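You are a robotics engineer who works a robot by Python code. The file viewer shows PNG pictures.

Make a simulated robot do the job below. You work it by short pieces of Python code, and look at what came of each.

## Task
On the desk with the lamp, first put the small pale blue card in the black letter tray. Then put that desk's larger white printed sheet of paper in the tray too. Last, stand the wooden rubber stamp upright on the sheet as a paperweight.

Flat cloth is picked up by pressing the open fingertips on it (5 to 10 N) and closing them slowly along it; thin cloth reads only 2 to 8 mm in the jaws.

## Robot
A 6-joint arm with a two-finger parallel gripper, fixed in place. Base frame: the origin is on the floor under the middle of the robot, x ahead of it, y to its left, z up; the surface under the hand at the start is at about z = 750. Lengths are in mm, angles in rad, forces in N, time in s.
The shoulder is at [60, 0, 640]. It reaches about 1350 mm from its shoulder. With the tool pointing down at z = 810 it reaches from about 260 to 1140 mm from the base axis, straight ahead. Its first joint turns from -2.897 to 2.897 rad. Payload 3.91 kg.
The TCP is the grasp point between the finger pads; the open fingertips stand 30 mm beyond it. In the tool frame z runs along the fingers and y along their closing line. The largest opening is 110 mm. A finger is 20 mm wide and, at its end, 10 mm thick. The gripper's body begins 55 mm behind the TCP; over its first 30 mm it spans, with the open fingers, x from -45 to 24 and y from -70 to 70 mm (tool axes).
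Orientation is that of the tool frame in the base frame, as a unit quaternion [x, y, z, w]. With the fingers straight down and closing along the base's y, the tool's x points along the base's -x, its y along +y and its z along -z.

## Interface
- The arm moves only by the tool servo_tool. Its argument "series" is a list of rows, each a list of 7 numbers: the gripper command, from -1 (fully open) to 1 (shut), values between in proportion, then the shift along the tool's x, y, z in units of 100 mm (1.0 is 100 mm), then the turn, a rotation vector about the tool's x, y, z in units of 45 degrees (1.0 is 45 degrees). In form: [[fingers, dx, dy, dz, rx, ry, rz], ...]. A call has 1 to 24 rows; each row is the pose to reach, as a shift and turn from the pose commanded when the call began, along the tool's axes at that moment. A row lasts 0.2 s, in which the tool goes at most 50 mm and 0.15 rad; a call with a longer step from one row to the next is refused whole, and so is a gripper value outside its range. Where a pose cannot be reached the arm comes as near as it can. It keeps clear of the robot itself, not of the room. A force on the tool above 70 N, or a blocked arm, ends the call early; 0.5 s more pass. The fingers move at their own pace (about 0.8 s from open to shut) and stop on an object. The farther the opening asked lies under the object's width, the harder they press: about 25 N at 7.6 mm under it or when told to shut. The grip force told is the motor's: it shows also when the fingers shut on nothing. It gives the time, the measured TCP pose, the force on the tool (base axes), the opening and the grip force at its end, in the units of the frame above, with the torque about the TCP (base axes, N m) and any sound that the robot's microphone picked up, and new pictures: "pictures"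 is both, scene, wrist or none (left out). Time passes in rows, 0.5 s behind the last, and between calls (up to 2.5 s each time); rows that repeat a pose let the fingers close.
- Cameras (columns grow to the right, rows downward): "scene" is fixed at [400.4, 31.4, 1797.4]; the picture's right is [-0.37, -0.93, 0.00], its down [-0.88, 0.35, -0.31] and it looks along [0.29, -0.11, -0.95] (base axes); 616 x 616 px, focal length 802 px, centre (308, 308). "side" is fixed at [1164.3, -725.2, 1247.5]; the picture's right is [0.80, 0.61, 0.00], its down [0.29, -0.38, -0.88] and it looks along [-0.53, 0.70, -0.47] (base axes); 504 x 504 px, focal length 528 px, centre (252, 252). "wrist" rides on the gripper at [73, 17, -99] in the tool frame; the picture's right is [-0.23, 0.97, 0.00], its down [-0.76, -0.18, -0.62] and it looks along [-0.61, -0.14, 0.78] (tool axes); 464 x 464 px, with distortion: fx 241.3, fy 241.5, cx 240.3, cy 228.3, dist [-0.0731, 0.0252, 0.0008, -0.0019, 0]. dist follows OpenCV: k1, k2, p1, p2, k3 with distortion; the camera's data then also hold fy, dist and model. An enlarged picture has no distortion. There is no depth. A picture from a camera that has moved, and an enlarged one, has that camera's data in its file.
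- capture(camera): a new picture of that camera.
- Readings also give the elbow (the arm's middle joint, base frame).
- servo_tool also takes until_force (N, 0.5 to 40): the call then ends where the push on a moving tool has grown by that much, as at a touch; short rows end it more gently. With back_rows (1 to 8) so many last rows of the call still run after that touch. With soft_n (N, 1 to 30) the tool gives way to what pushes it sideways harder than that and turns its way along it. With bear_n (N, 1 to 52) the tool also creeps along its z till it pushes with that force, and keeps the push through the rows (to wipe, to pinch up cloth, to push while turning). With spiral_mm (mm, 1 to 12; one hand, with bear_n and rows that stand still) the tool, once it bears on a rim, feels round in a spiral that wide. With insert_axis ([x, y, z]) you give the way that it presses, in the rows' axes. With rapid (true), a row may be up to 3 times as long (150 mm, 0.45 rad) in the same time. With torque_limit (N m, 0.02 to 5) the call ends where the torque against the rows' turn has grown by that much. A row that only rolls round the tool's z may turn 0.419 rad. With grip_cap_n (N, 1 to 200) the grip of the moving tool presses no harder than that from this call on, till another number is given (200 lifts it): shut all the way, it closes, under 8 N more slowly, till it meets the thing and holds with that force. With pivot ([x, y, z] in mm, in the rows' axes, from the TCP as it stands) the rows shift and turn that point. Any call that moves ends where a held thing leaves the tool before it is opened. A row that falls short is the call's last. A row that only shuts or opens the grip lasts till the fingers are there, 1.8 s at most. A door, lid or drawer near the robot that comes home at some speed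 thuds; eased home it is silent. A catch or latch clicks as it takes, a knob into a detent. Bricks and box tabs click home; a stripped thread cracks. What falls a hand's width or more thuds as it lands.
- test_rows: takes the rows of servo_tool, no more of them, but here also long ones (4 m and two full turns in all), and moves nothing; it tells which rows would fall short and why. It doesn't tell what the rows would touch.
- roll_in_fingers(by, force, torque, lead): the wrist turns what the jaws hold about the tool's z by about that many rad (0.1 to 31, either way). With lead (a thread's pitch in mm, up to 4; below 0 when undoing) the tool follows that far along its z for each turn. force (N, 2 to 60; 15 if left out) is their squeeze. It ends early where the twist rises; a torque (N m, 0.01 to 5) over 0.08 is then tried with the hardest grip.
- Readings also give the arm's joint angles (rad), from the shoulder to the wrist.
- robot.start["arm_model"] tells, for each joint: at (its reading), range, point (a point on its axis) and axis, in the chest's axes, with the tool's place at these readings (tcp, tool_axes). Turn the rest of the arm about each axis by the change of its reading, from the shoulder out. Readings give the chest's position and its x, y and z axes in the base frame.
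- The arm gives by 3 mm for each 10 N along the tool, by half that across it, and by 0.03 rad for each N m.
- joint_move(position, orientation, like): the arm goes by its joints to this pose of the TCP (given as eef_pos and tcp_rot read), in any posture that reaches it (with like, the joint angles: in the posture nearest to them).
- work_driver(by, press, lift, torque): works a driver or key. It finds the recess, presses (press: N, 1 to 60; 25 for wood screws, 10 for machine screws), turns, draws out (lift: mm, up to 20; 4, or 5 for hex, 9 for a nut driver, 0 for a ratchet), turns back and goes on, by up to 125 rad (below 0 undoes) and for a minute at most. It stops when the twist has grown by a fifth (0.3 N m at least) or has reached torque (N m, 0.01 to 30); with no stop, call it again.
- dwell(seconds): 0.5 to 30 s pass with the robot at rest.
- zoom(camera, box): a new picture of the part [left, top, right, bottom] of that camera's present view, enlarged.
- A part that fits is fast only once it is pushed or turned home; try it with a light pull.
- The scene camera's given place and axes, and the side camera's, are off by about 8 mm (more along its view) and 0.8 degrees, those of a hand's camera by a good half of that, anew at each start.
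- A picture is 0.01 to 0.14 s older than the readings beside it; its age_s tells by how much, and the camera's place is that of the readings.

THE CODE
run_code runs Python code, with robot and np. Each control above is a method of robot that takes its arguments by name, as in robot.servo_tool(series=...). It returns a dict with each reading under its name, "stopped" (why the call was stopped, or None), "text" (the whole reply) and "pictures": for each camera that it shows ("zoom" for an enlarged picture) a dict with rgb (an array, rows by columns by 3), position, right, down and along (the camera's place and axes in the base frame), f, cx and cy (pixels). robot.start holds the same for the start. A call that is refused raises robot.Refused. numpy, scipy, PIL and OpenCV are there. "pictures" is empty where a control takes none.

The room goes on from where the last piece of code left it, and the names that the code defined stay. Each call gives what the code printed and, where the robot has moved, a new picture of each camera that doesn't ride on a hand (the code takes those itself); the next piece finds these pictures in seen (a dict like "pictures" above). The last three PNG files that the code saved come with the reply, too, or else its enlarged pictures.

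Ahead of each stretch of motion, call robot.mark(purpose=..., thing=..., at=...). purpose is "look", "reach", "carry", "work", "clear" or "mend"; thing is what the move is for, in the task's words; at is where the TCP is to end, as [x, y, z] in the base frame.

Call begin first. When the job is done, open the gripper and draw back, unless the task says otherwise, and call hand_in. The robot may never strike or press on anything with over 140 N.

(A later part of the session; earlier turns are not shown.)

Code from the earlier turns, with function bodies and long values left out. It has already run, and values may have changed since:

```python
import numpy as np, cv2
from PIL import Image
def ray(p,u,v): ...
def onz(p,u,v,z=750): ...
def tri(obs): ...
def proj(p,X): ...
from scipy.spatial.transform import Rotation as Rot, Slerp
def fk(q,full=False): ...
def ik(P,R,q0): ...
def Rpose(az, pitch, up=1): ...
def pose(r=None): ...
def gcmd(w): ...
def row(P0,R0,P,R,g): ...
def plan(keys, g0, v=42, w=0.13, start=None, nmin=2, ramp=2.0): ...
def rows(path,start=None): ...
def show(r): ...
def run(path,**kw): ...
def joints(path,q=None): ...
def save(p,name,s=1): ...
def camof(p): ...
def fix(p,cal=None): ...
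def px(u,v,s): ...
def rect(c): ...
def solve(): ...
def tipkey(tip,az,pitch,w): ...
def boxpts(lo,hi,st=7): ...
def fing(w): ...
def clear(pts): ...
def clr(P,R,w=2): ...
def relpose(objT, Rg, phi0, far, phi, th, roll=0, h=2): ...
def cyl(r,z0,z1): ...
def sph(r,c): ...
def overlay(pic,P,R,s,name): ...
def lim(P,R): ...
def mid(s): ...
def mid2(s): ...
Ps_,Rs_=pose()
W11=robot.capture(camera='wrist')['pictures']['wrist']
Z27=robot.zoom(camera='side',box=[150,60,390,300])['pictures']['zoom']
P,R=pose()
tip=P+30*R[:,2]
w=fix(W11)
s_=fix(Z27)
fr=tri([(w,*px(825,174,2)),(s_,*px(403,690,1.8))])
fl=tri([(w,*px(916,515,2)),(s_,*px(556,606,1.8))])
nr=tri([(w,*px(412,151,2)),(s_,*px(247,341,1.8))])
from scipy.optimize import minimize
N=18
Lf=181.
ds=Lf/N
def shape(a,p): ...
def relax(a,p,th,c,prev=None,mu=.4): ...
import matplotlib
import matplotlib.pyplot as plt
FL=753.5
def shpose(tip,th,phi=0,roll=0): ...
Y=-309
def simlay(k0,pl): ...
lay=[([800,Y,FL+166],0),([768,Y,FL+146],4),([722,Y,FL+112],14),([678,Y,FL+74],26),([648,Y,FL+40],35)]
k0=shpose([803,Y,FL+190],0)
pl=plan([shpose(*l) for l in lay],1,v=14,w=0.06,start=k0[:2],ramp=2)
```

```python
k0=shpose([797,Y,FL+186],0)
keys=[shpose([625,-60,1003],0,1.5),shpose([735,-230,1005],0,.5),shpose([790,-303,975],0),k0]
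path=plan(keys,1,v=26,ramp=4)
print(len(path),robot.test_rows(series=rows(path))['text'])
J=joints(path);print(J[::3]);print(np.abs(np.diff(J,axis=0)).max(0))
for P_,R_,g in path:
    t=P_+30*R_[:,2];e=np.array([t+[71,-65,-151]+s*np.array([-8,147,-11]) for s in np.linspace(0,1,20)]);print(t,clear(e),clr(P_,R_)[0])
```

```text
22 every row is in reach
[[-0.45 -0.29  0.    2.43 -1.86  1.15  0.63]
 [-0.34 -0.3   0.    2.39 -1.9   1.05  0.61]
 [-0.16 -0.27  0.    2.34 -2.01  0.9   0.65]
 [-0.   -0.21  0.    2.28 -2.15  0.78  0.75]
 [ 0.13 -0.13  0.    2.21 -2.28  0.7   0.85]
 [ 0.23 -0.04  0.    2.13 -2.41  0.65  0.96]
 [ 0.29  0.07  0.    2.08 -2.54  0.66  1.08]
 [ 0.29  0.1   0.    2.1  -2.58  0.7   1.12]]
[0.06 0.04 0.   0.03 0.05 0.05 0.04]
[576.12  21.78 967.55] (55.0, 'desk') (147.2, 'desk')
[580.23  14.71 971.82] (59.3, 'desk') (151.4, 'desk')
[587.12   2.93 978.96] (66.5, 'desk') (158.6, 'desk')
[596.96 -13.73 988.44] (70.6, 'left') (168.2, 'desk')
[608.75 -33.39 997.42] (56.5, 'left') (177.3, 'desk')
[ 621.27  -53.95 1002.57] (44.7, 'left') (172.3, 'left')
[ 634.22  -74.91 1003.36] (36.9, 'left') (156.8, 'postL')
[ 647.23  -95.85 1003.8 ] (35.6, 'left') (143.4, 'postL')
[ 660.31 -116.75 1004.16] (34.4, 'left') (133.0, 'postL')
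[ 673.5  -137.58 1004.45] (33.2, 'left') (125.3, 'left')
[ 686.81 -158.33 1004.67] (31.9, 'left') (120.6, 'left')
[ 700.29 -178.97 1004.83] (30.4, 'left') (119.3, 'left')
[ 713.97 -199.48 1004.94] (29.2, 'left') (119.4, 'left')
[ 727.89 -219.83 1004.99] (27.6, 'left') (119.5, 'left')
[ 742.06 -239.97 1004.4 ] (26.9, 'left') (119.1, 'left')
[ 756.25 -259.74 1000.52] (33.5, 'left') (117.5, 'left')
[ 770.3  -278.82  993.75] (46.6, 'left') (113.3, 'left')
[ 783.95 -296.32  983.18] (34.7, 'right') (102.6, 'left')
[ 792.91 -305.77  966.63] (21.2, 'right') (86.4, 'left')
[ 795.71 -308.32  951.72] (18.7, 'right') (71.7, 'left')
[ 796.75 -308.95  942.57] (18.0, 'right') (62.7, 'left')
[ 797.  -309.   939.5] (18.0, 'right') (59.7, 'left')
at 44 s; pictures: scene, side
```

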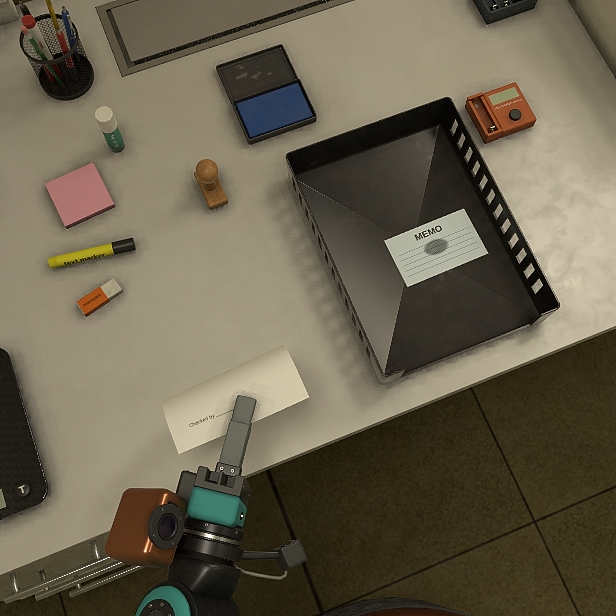

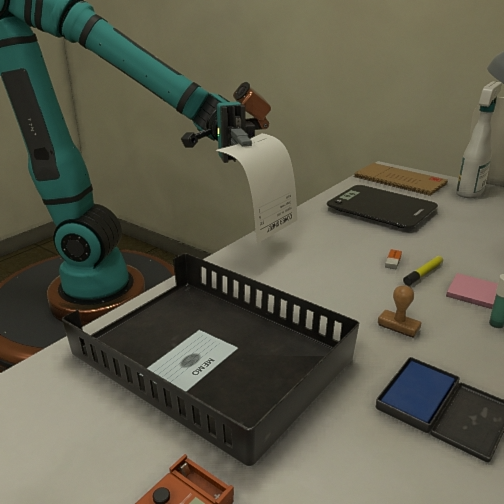

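```python
r=run(path)
W12=robot.capture(camera='wrist')['pictures']['wrist'];save(W12,'w12.png',2)
Z28=robot.zoom(camera='side',box=[100,160,400,460])['pictures']['zoom'];save(Z28,'z28.png',1.8)
```

```text
{'stopped': None, 'time': 49.0, 'eef_pos': [771.6, -291.6, 938.5], 'tcp_rot': [-0.315, 0.634, -0.633, 0.314], 'force': [0.6, -1.1, 0.0], 'torque': [0.0, -0.02, -0.04], 'width': 1.5, 'gripper_force': 25.1, 'joint angles': [0.297, 0.091, 0.0, 2.108, -2.58, 0.709, 1.126], 'elbow': [157.1, -27.7, 1224.2], "joints allow a turn about the tool's z of": [1.745, -4.014]}
at 49 s; pictures: scene, side, w12.png, z28.png
```

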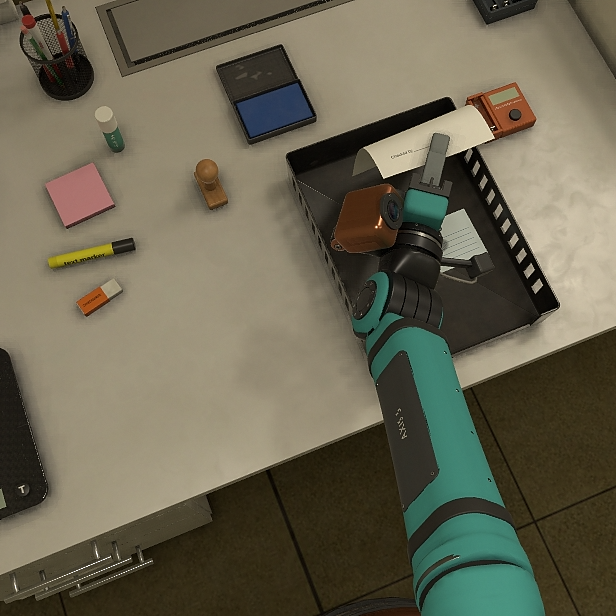

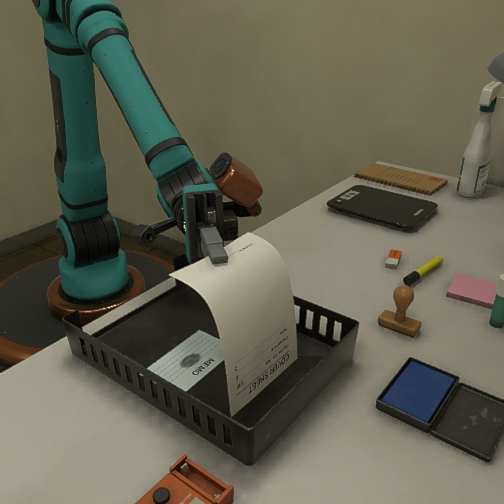

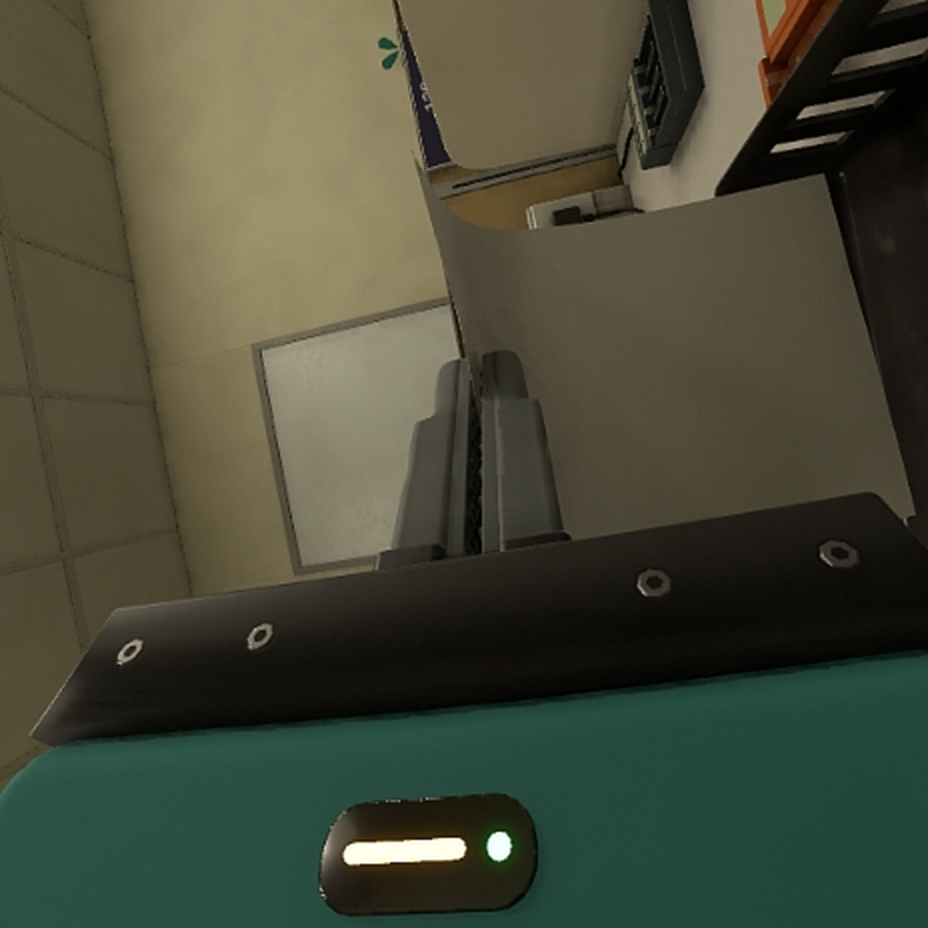

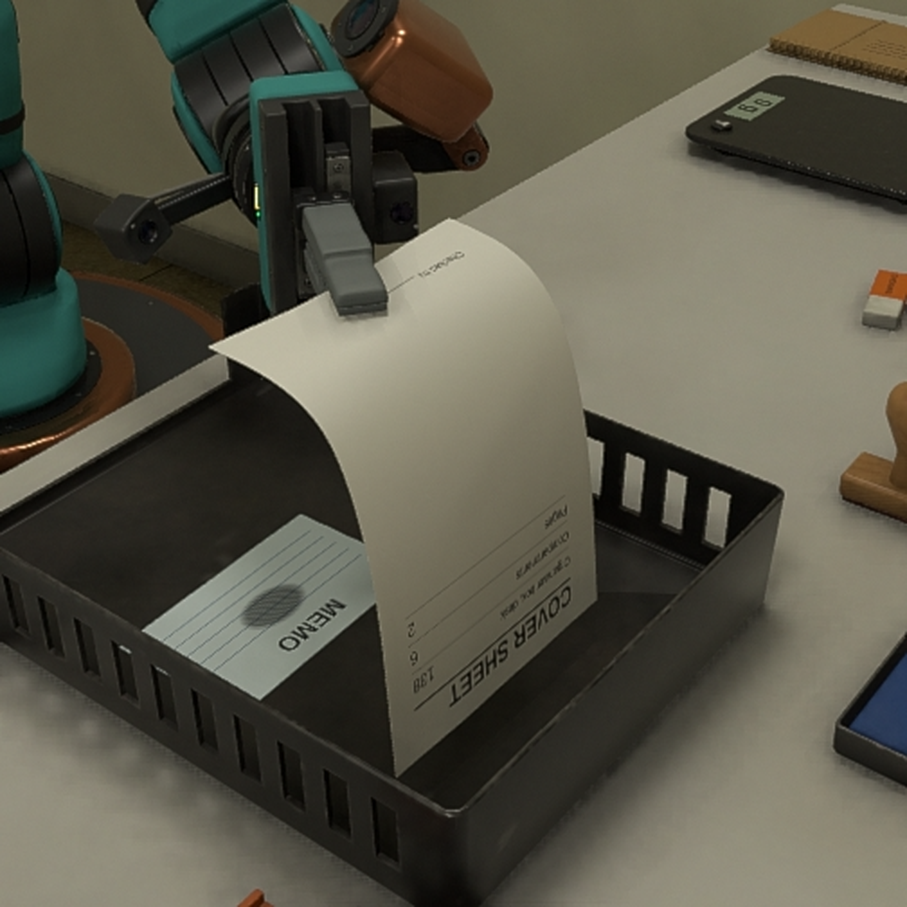

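```python
w=fix(W12);s_=fix(Z28)
print(tri([(w,*px(825,174,2)),(s_,*px(396,777,1.8))]),tri([(w,*px(916,515,2)),(s_,*px(597,600,1.8))]))
Y2=-307
lay=[([792,Y,FL+166],0),([762,Y2,FL+146],5),([720,Y2,FL+113],17),([680,Y2,FL+76],32),([654,Y2,FL+42],45)]
pl=plan([shpose(*l) for l in lay],1,v=14,w=0.065,ramp=2)
print(len(pl),robot.test_rows(series=rows(pl))['text'])
for (P_,R_,g),q in zip(pl,joints(pl)): print(P_+30*R_[:,2],lim(P_,R_),q)
simlay(pose(),pl)
Pe,Re,_=pl[-1]
for d in[(-15,0,2),(-30,0,6),(-45,0,14),(-55,0,30)]: print(d,lim(Pe+d,Re),clr(Pe+d,Re,30)[1])
```

```text
(array([ 865.27, -378.13,  789.4 ]), [0.2, 0.2]) (array([ 861.84, -230.46,  778.99]), [0.2, 0.2])
17 every row is in reach
[ 795.37 -309.64  934.94] [((54.4, 'left'), 'wrist'), ((77.3, 'left'), 'green')] [ 0.3   0.1   0.    2.11 -2.59  0.72  1.14]
[ 793.65 -309.26  924.56] [((44.4, 'left'), 'wrist'), ((70.3, 'left'), 'green')] [ 0.3   0.11  0.    2.12 -2.6   0.73  1.15]
[ 786.07 -308.35  912.99] [((35.9, 'left'), 'wrist'), ((63.7, 'left'), 'green')] [ 0.3   0.11  0.    2.14 -2.61  0.74  1.16]
[ 773.49 -307.4   906.04] [((35.2, 'postL'), 'wrist'), ((61.1, 'left'), 'green')] [ 0.3   0.09  0.    2.17 -2.6   0.71  1.13]
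[ 760.95 -307.    898.74] [((35.2, 'postL'), 'wrist'), ((59.2, 'left'), 'green')] [ 0.31  0.07  0.    2.19 -2.58  0.68  1.09]
[ 749.06 -307.    889.92] [((36.0, 'postL'), 'wrist'), ((57.6, 'left'), 'green')] [ 0.32  0.05  0.    2.2  -2.56  0.65  1.05]
[ 737.2 -307.   880.7] [((38.9, 'postL'), 'wrist'), ((56.4, 'left'), 'green')] [ 0.32  0.04  0.    2.22 -2.53  0.6   0.98]
[ 725.47 -307.    871.14] [((42.6, 'postL'), 'wrist'), ((51.3, 'left'), 'brk')] [ 0.33  0.02  0.    2.23 -2.48  0.56  0.9 ]
[ 714.22 -307.    861.53] [((44.7, 'postL'), 'green'), ((45.8, 'left'), 'brk')] [ 0.33  0.01  0.    2.24 -2.42  0.51  0.8 ]
[ 703.59 -307.    852.33] [((36.0, 'postL'), 'green'), ((40.8, 'left'), 'brk')] [ 0.34 -0.    0.    2.25 -2.34  0.47  0.69]
[ 693.64 -307.    843.34] [((30.7, 'postL'), 'green'), ((36.0, 'left'), 'brk')] [ 0.34 -0.01  0.    2.26 -2.24  0.44  0.56]
[ 684.4  -307.    834.25] [((29.0, 'postL'), 'green'), ((31.2, 'left'), 'brk')] [ 0.34 -0.02  0.    2.26 -2.13  0.41  0.42]
[ 675.92 -307.    824.83] [((26.1, 'left'), 'brk'), ((29.0, 'postL'), 'green')] [ 0.34 -0.02  0.    2.26 -2.    0.39  0.26]
[ 667.99 -307.    815.2 ] [((20.8, 'left'), 'brk'), ((28.6, 'lip'), 'rail')] [ 0.34 -0.02  0.    2.27 -1.87  0.38  0.1 ]
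[ 660.65 -307.    805.41] [((15.8, 'left'), 'brk'), ((23.5, 'lip'), 'rail')] [ 0.34 -0.02  0.    2.26 -1.73  0.38 -0.07]
[ 655.59 -307.    797.99] [((11.7, 'left'), 'brk'), ((20.3, 'lip'), 'rail')] [ 0.34 -0.02  0.    2.26 -1.63  0.39 -0.19]
[ 654.  -307.   795.5] [((10.2, 'left'), 'brk'), ((19.4, 'lip'), 'rail')] [ 0.34 -0.02  0.    2.26 -1.6   0.39 -0.23]
0.15 [823.55  -0.02]
0.9 [824.31  -0.02]
(-15, 0, 2) [((12.1, 'left'), 'brk'), ((22.0, 'postL'), 'cam2')] (21.6, 'floor')
(-30, 0, 6) [((15.9, 'postL'), 'brk'), ((25.2, 'postL'), 'cam2')] (25.6, 'floor')
(-45, 0, 14) [((28.6, 'left'), 'brk'), ((33.5, 'postL'), 'cam2')] (29.9, 'lip')
(-55, 0, 30) [((45.1, 'postL'), 'cam2'), ((46.7, 'left'), 'brk')] (39.8, 'lip')
at 49 s; pictures: scene, side, sim.png
```

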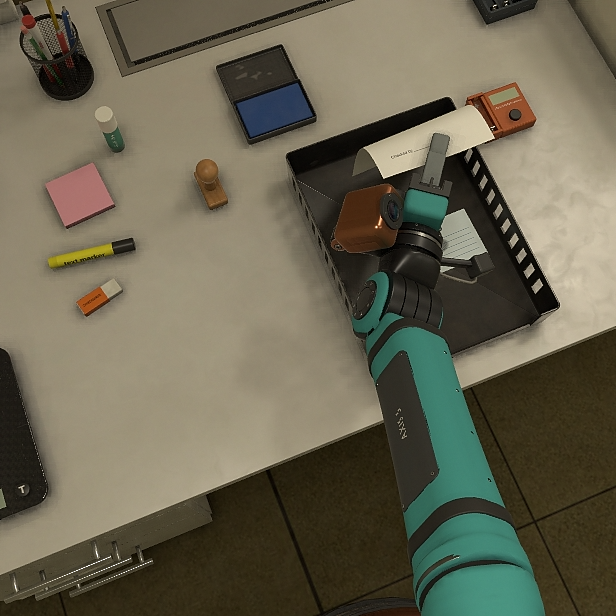

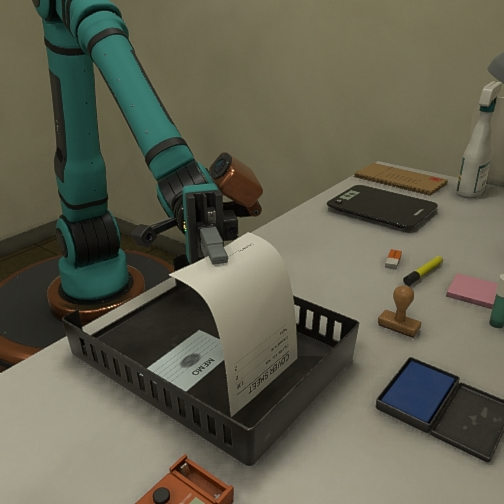

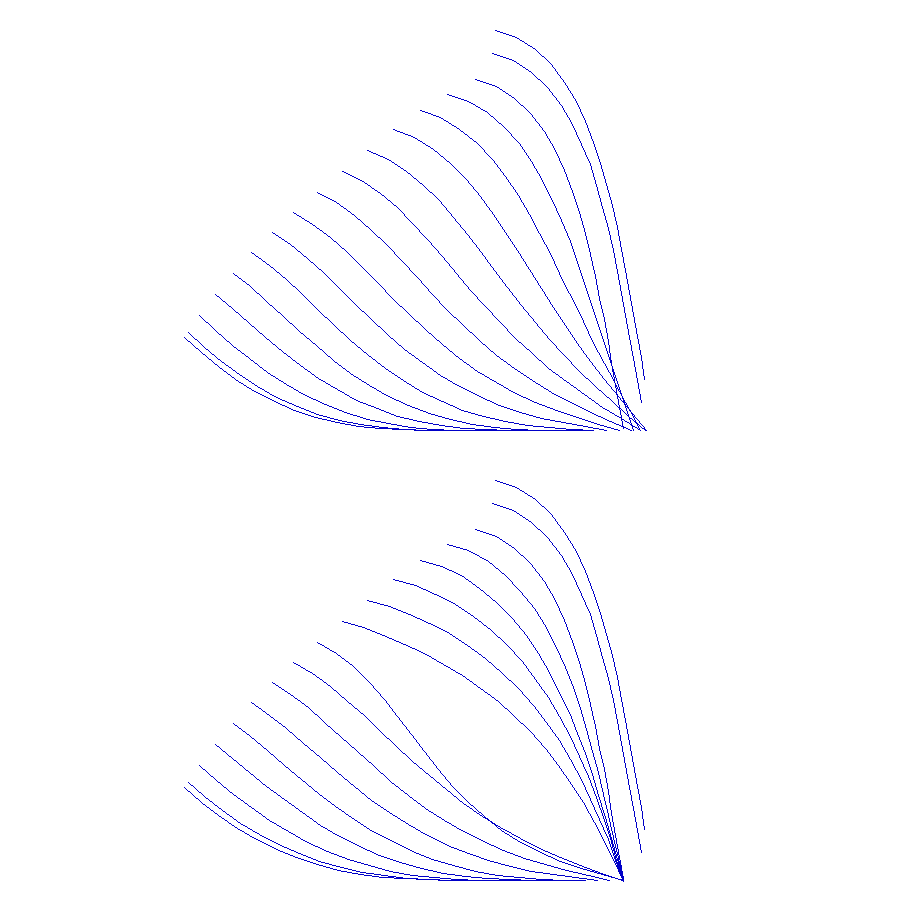

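```python
lay=[([792,Y,FL+168],0),([762,Y2,FL+150],5),([720,Y2,FL+117],17),([680,Y2,FL+77],32),([654,Y2,FL+43],45)]
pl=plan([shpose(*l) for l in lay],1,v=14,w=0.065,ramp=2)
robot.mark(purpose='carry',thing='white printed sheet of paper',at=list(map(float,pl[-1][0])))
r=run(pl)
W13=robot.capture(camera='wrist')['pictures']['wrist'];save(W13,'w13.png',2)
Z29=robot.zoom(camera='side',box=[60,190,360,490])['pictures']['zoom'];save(Z29,'z29.png',1.8)
```

```text
{'stopped': None, 'time': 53.0, 'eef_pos': [636.9, -287.8, 815.9], 'tcp_rot': [-0.533, 0.708, -0.461, 0.049], 'force': [0.1, -1.0, 0.4], 'torque': [-0.01, -0.06, 0.0], 'width': 1.5, 'gripper_force': 24.7, 'joint angles': [0.344, -0.03, 0.0, 2.262, -1.574, 0.387, -0.251], 'elbow': [88.2, -8.1, 1235.6], "joints allow a turn about the tool's z of": [3.316, -2.793]}
at 53 s; pictures: scene, side, w13.png, z29.png
```

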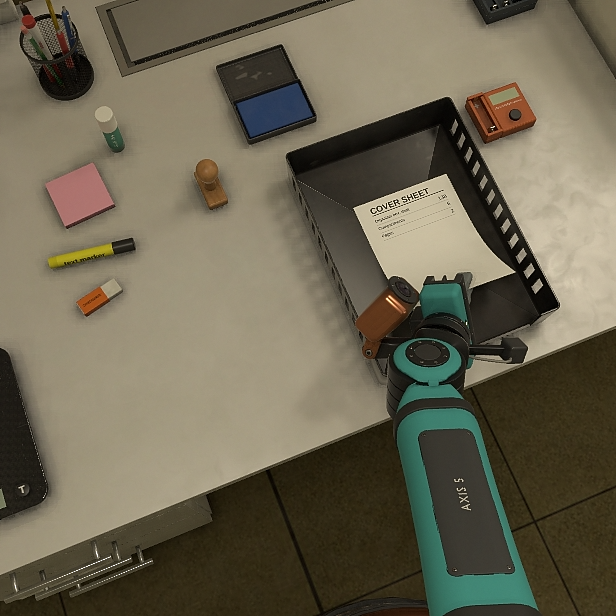

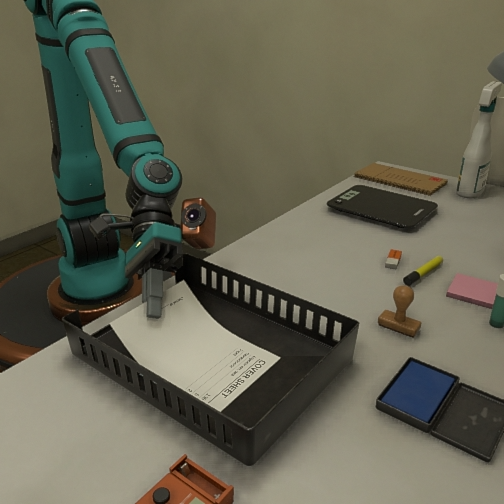

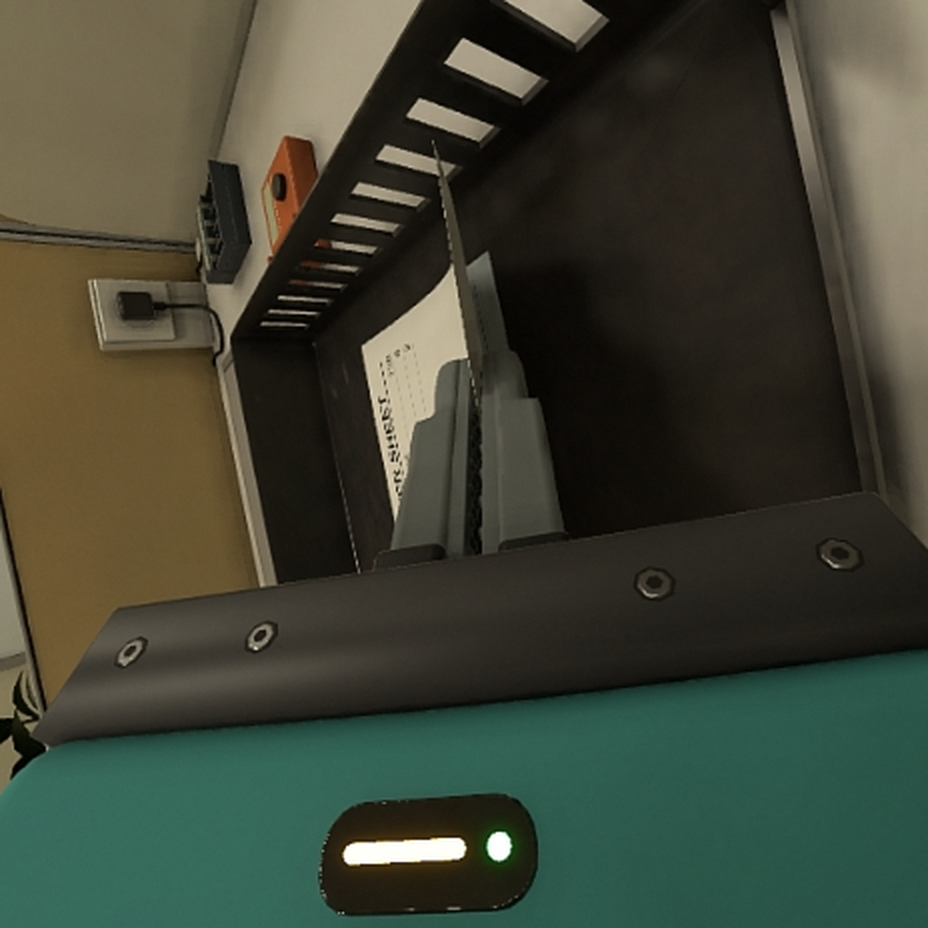

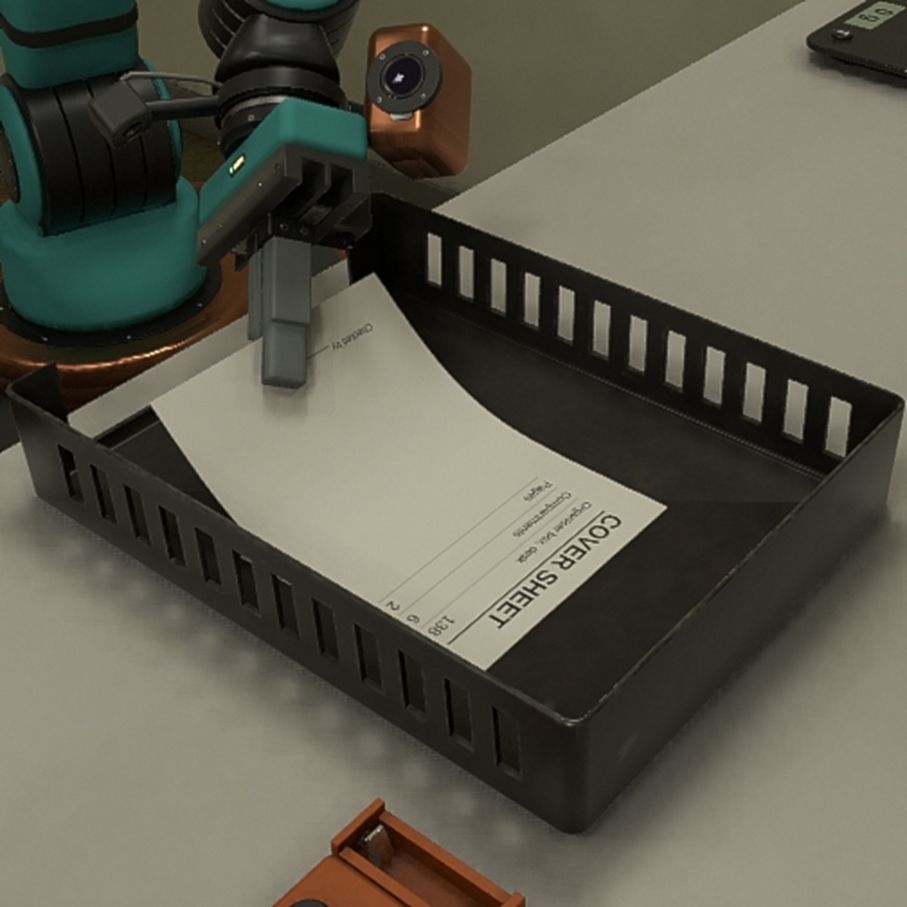

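```python
P,R=pose()
back=P+np.array([-54,0,18.])
p2=[(P,R,gcmd(10)),(P,R,gcmd(24))]+plan([(P+[-28,0,5],R,gcmd(30)),(back,R,gcmd(30))],gcmd(26),v=16,ramp=1.5)
print([clr(P_,R_,(1-g)*55) for P_,R_,g in p2])
robot.mark(purpose='clear',thing='white printed sheet of paper',at=list(map(float,back)))
r=run(p2)
W14=robot.capture(camera='wrist')['pictures']['wrist'];save(W14,'w14.png',2)
Z30=robot.zoom(camera='side',box=[358,270,442,354])['pictures']['zoom'];save(Z30,'z30.png',1.8)
Z31=robot.zoom(camera='scene',box=[160,133,264,237])['pictures']['zoom'];save(Z31,'z31.png',1.5)
```

```text
[((14.4, 'left'), (30.0, 'floor')), ((14.4, 'left'), (25.1, 'floor')), ((14.7, 'left'), (24.4, 'floor')), ((16.5, 'left'), (25.7, 'floor')), ((18.9, 'left'), (28.0, 'floor')), ((26.2, 'left'), (32.3, 'lip')), ((37.0, 'left'), (30.9, 'lip')), ((40.0, 'postL'), (31.7, 'lip'))]
{'stopped': None, 'time': 55.8, 'eef_pos': [581.5, -288.3, 833.1], 'tcp_rot': [-0.534, 0.708, -0.46, 0.047], 'force': [0.6, 0.1, -0.1], 'torque': [-0.01, -0.04, 0.05], 'width': 30.5, 'gripper_force': 0.0, 'joint angles': [0.384, -0.134, 0.0, 2.328, -1.485, 0.356, -0.372], 'elbow': [29.4, 12.9, 1236.0], "joints allow a turn about the tool's z of": [3.316, -2.618]}
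at 56 s; pictures: scene, side, w14.png, z30.png, z31.png
```

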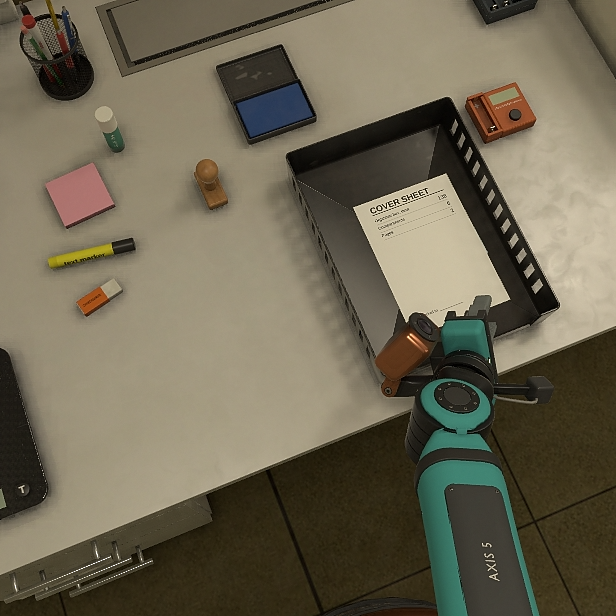

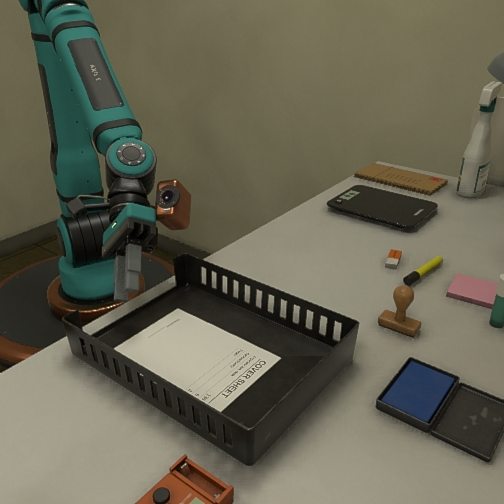

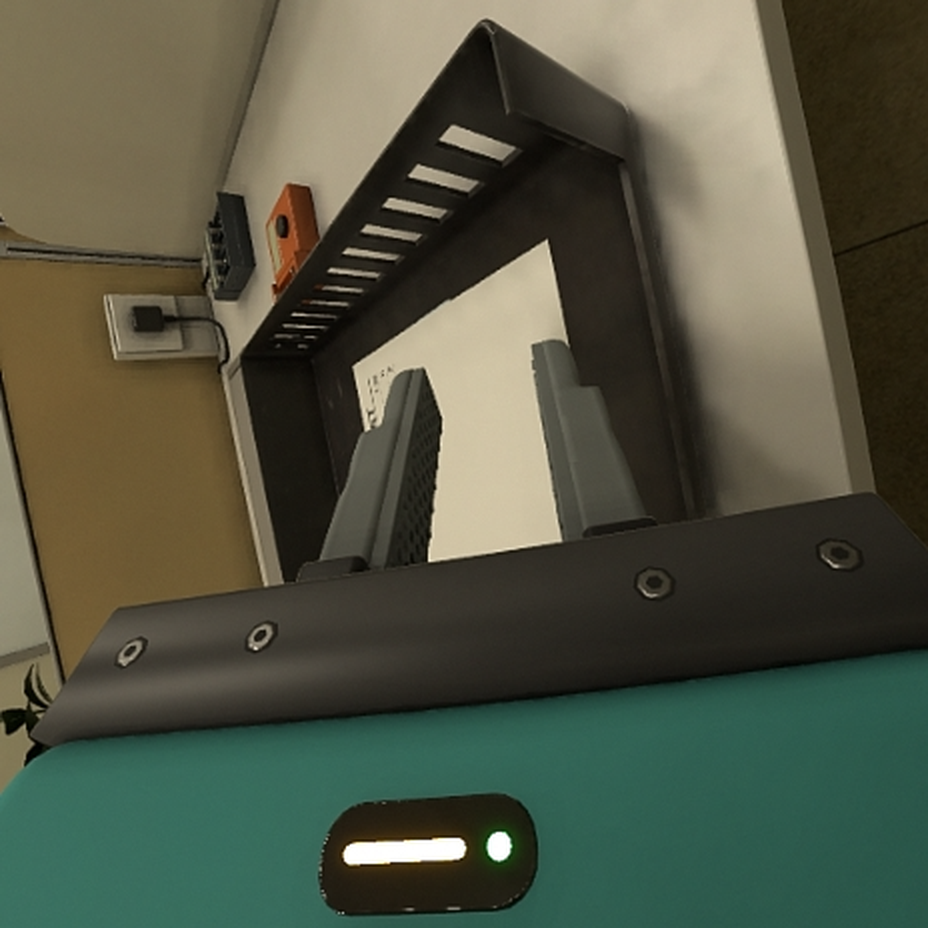

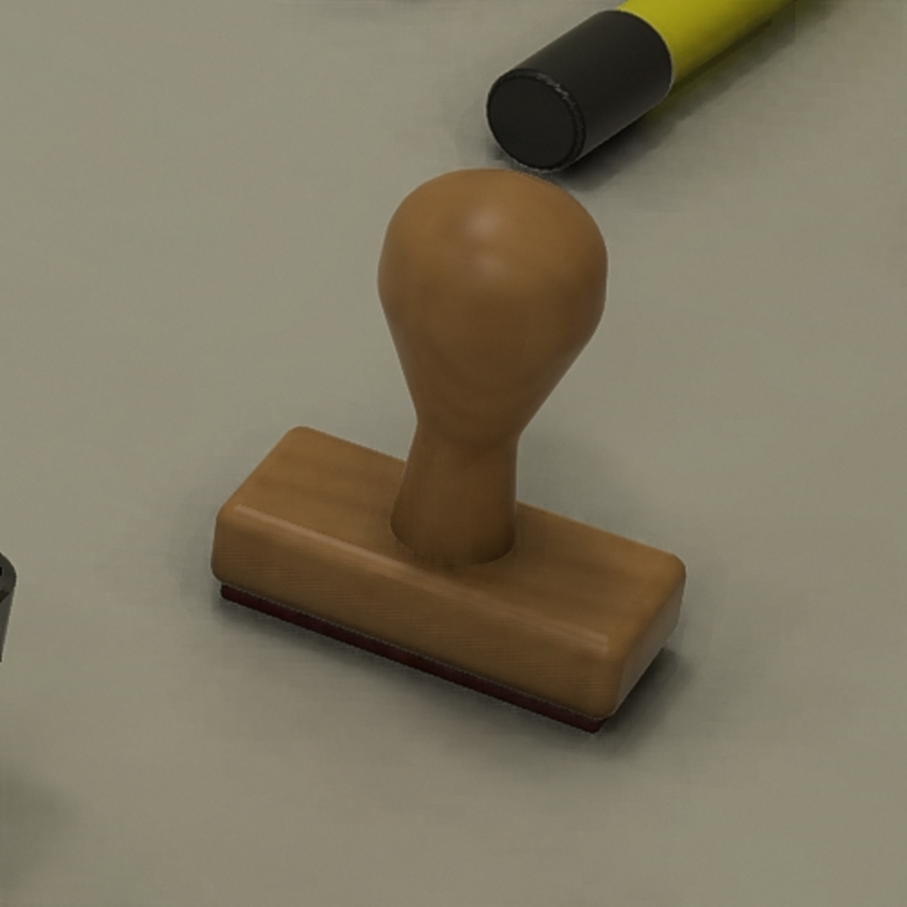

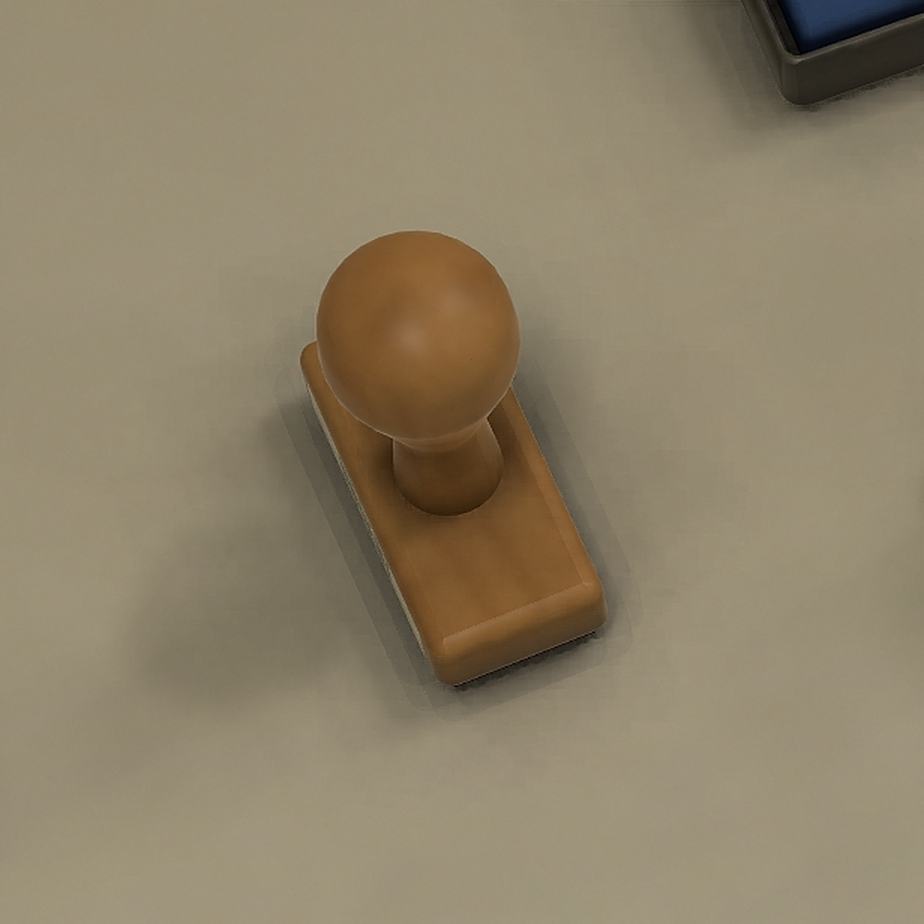

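```python
a,b=fix(Z31),fix(Z30)
K,e=tri([(a,*px(418,334,1.5)),(b,*px(492,275,1.8))]);print('knob',K,e,203/1.5/a['f']*np.dot(K-a['position'],a['along']),229/1.8/b['f']*np.dot(K-b['position'],b['along']))
print('neck foot',tri([(a,*px(448,468,1.5)),(b,*px(453,528,1.8))]))
print('rubber',onz(b,*px(221,597,1.8),750.3),onz(b,*px(597,733,1.8),750.3),onz(a,*px(455,688,1.5),750.3),onz(a,*px(594,634,1.5),750.3))
sn=fix(seen['scene'])
print('sheet',[onz(sn,*u,754.5) for u in[(354,207),(446,174),(511,300)]])
print('card',[onz(sn,*u,754) for u in[(384.5,240),(464.5,208.5),(488,254),(406.5,286)]])
print('glue',tri([(sn,104,113),(fix(seen['side']),506,282)]))
P,R=pose();Rd3=Rpose(-35,90,-1)
def mid3(s): return Slerp([0,1],Rot.from_matrix([R,Rd3]))(s).as_matrix()
keys=[(P+[8,8,45],mid3(.08),gcmd(32)),(np.array([730,-180,925.]),mid3(.6),gcmd(50)),(np.array([K[0]-22,K[1]-14,905]),mid3(.98),gcmd(62)),(np.array([K[0],K[1],872]),Rd3,gcmd(62))]
path=plan(keys,gcmd(30),v=36,w=0.11,ramp=3)
print(len(path),robot.test_rows(series=rows(path))['text'],np.abs(np.diff(joints(path),axis=0)).max(0))
for P_,R_,g in path: print(P_,clr(P_,R_,(1-g)*55))
```

```text
knob [929.25 -37.6  810.72] [0.1, 0.1] 31.321139753643156 32.713779274770836
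neck foot (array([929.02, -37.13, 766.39]), [0.2, 0.2])
rubber [901.33 -51.91 750.3 ] [958.72 -49.29 750.3 ] [899.77 -26.24 750.3 ] [900.56 -50.3  750.3 ]
sheet [array([ 828.16, -217.48,  754.5 ]), array([ 827.73, -361.96,  754.5 ]), array([ 619.43, -364.52,  754.5 ])]
card [array([ 765.52, -237.95,  754.  ]), array([ 768.32, -363.82,  754.  ]), array([ 692.74, -364.76,  754.  ]), array([ 691.12, -238.97,  754.  ])]
glue (array([1050.46,   65.25,  831.44]), [2.4, 2.4])
17 every row is in reach [0.04 0.06 0.   0.09 0.29 0.12 0.26]
[ 581.84 -287.77  838.99] ((43.0, 'postL'), (36.0, 'lip'))
[ 583.84 -285.61  856.51] ((53.2, 'postL'), (52.9, 'lip'))
[ 592.18 -277.92  882.15] ((75.4, 'postL'), (77.8, 'postR'))
[ 613.82 -261.44  898.61] ((79.6, 'postL'), (91.2, 'postL'))
[ 640.9  -242.25  909.84] ((92.3, 'postL'), (93.7, 'postL'))
[ 669.37 -222.47  917.63] ((108.9, 'left'), (86.8, 'left'))
[ 698.25 -202.41  922.74] ((122.3, 'left'), (75.6, 'left'))
[ 727.23 -181.98  924.98] ((134.9, 'left'), (69.3, 'left'))
[ 756.   -161.12  924.65] ((143.9, 'left'), (68.7, 'left'))
[ 784.6  -140.06  923.49] ((150.5, 'left'), (71.7, 'left'))
[ 813.14 -118.97  921.47] ((157.8, 'left'), (77.4, 'left'))
[841.65 -97.98 918.43] ((161.7, 'left'), (79.2, 'left'))
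[870.21 -77.28 914.05] ((158.7, 'left'), (80.0, 'left'))
[898.82 -57.25 907.56] ((154.3, 'back'), (85.8, 'back'))
[918.86 -44.08 892.28] ((146.1, 'back'), (90.7, 'back'))
[926.65 -39.2  877.07] ((136.3, 'back'), (91.3, 'back'))
[929.25 -37.6  872.  ] ((133.5, 'back'), (91.5, 'desk'))
at 56 s; pictures: scene, side
```

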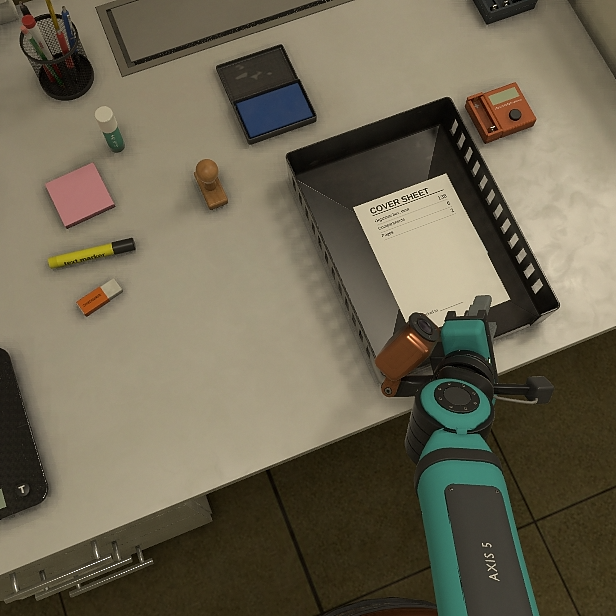

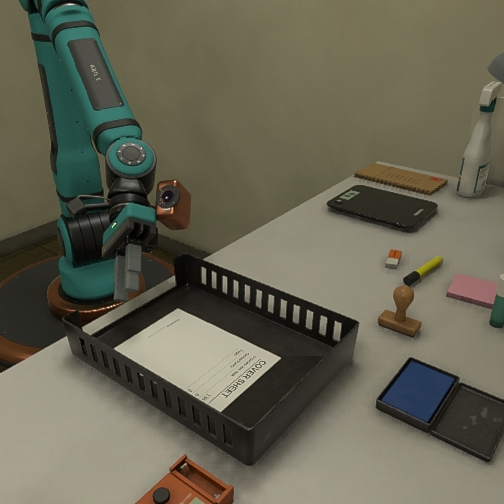

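```python
robot.mark(purpose='reach',thing='wooden rubber stamp',at=[929,-37.5,815])
r=run(path)
W15=robot.capture(camera='wrist')['pictures']['wrist']
im=cv2.resize(W15['rgb'],None,fx=2,fy=2,interpolation=cv2.INTER_LANCZOS4);f=fix(W15)
u=proj(f,K)*2+.5;cv2.circle(im,(int(u[0]),int(u[1])),int(2*241*16/np.linalg.norm(K-f['position'])),(255,0,0),1);Image.fromarray(im).save('w15.png')
Z32=robot.zoom(camera='side',box=[330,190,490,350])['pictures']['zoom'];save(Z32,'z32.png',1.8)
```

```text
{'stopped': None, 'time': 60.2, 'eef_pos': [931.8, -37.3, 871.9], 'tcp_rot': [-0.462, 0.887, -0.003, 0.0], 'force': [-0.4, 0.4, 0.0], 'torque': [0.0, 0.0, -0.01], 'width': 61.5, 'gripper_force': 0.0, 'joint angles': [0.042, 0.49, 0.0, 1.272, -0.005, 1.374, -1.0], 'elbow': [380.4, -12.0, 1143.3], "joints allow a turn about the tool's z of": [4.014, -1.92]}
at 60 s; pictures: scene, side, w15.png, z32.png
```

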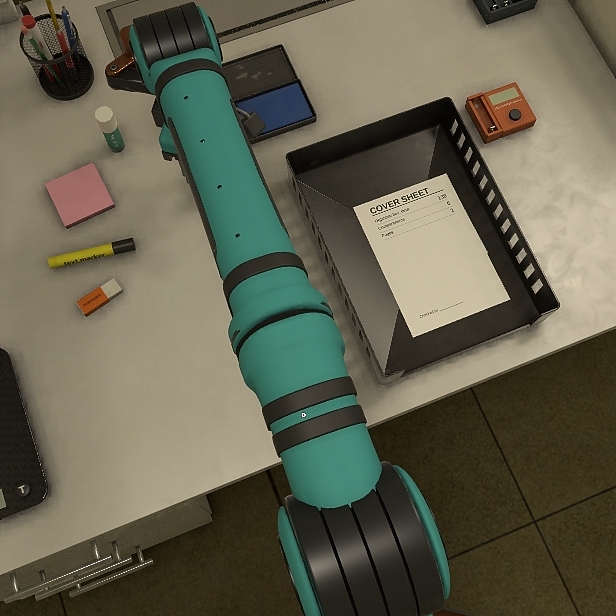

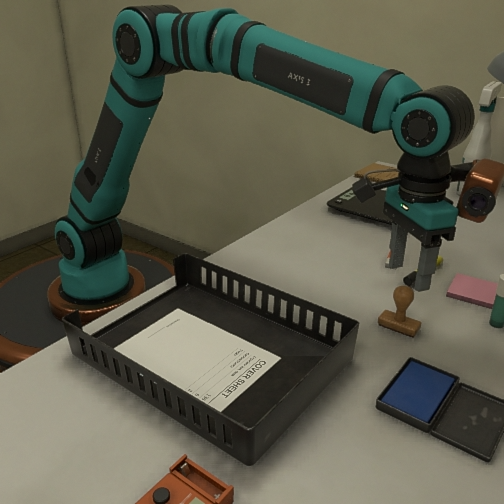

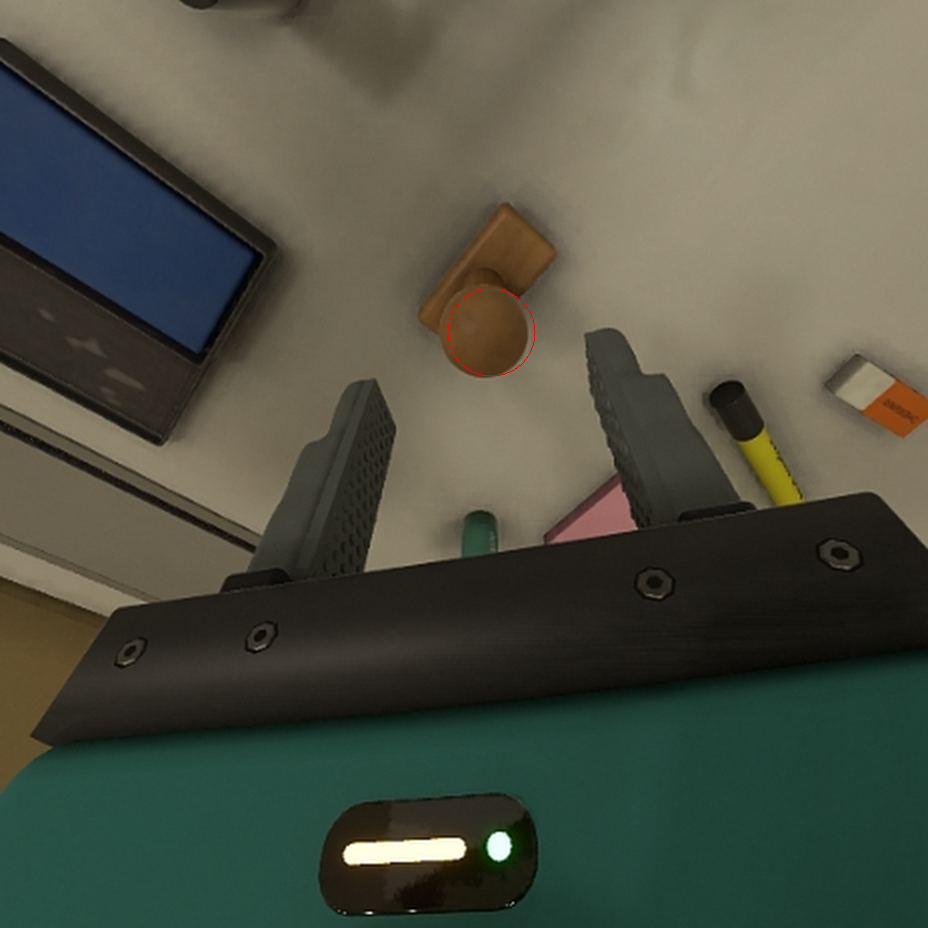

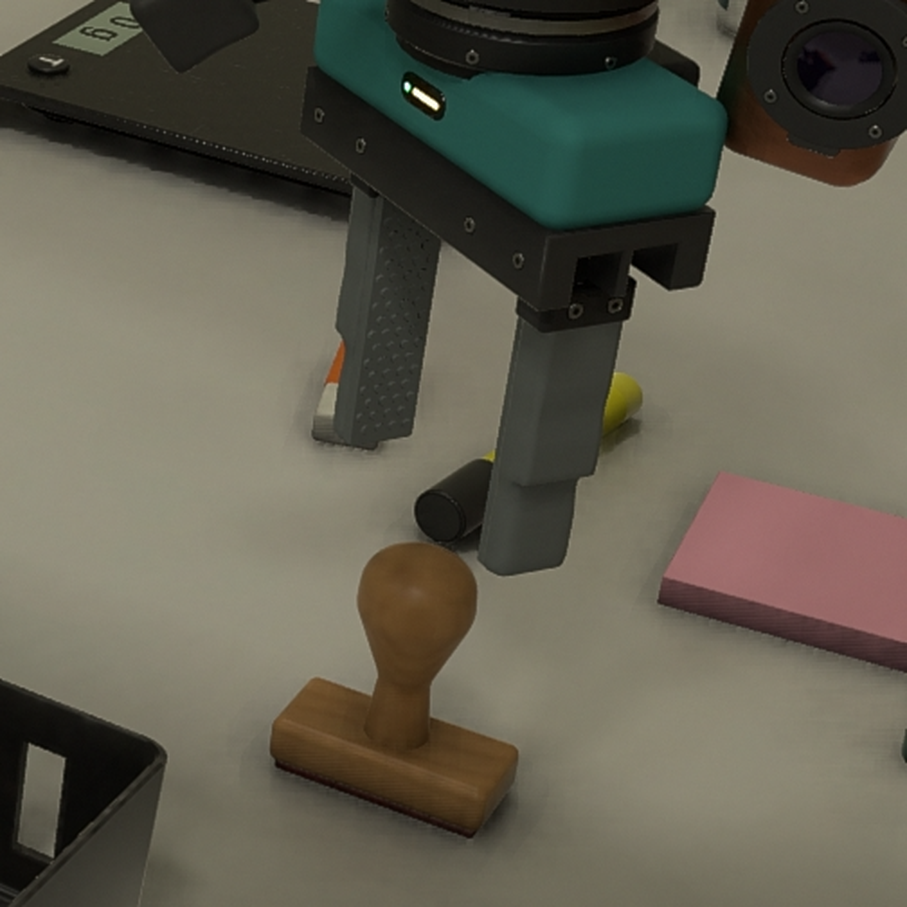

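```python
Kw=onz(f,*px(484,330,2),811);print(Kw)
G=np.array([Kw[0]-.3,Kw[1],816.])
path=plan([(G,Rd3,gcmd(46))],gcmd(62),v=18,ramp=1.5)
path+=[(G,Rd3,gcmd(36)),(G,Rd3,gcmd(25)),(G,Rd3,gcmd(25))]
r=run(path)
W16=robot.capture(camera='wrist')['pictures']['wrist'];save(W16,'w16.png',2)
Z33=robot.zoom(camera='side',box=[345,235,465,355])['pictures']['zoom'];save(Z33,'z33.png',1.8)
```

```text
[930.29 -40.3  811.  ]
{'stopped': None, 'time': 63.2, 'eef_pos': [929.4, -41.5, 817.2], 'tcp_rot': [-0.462, 0.887, 0.001, 0.001], 'force': [-0.6, -0.3, 1.6], 'mean force': [0.13, -0.33, 1.07], 'torque': [-0.06, 0.0, 0.01], 'width': 30.2, 'gripper_force': 15.1, 'joint angles': [0.047, 0.503, 0.0, 1.354, 0.002, 1.279, -1.009], 'elbow': [387.4, -17.4, 1138.6], "joints allow a turn about the tool's z of": [4.014, -1.92]}
at 63 s; pictures: scene, side, w16.png, z33.png
```

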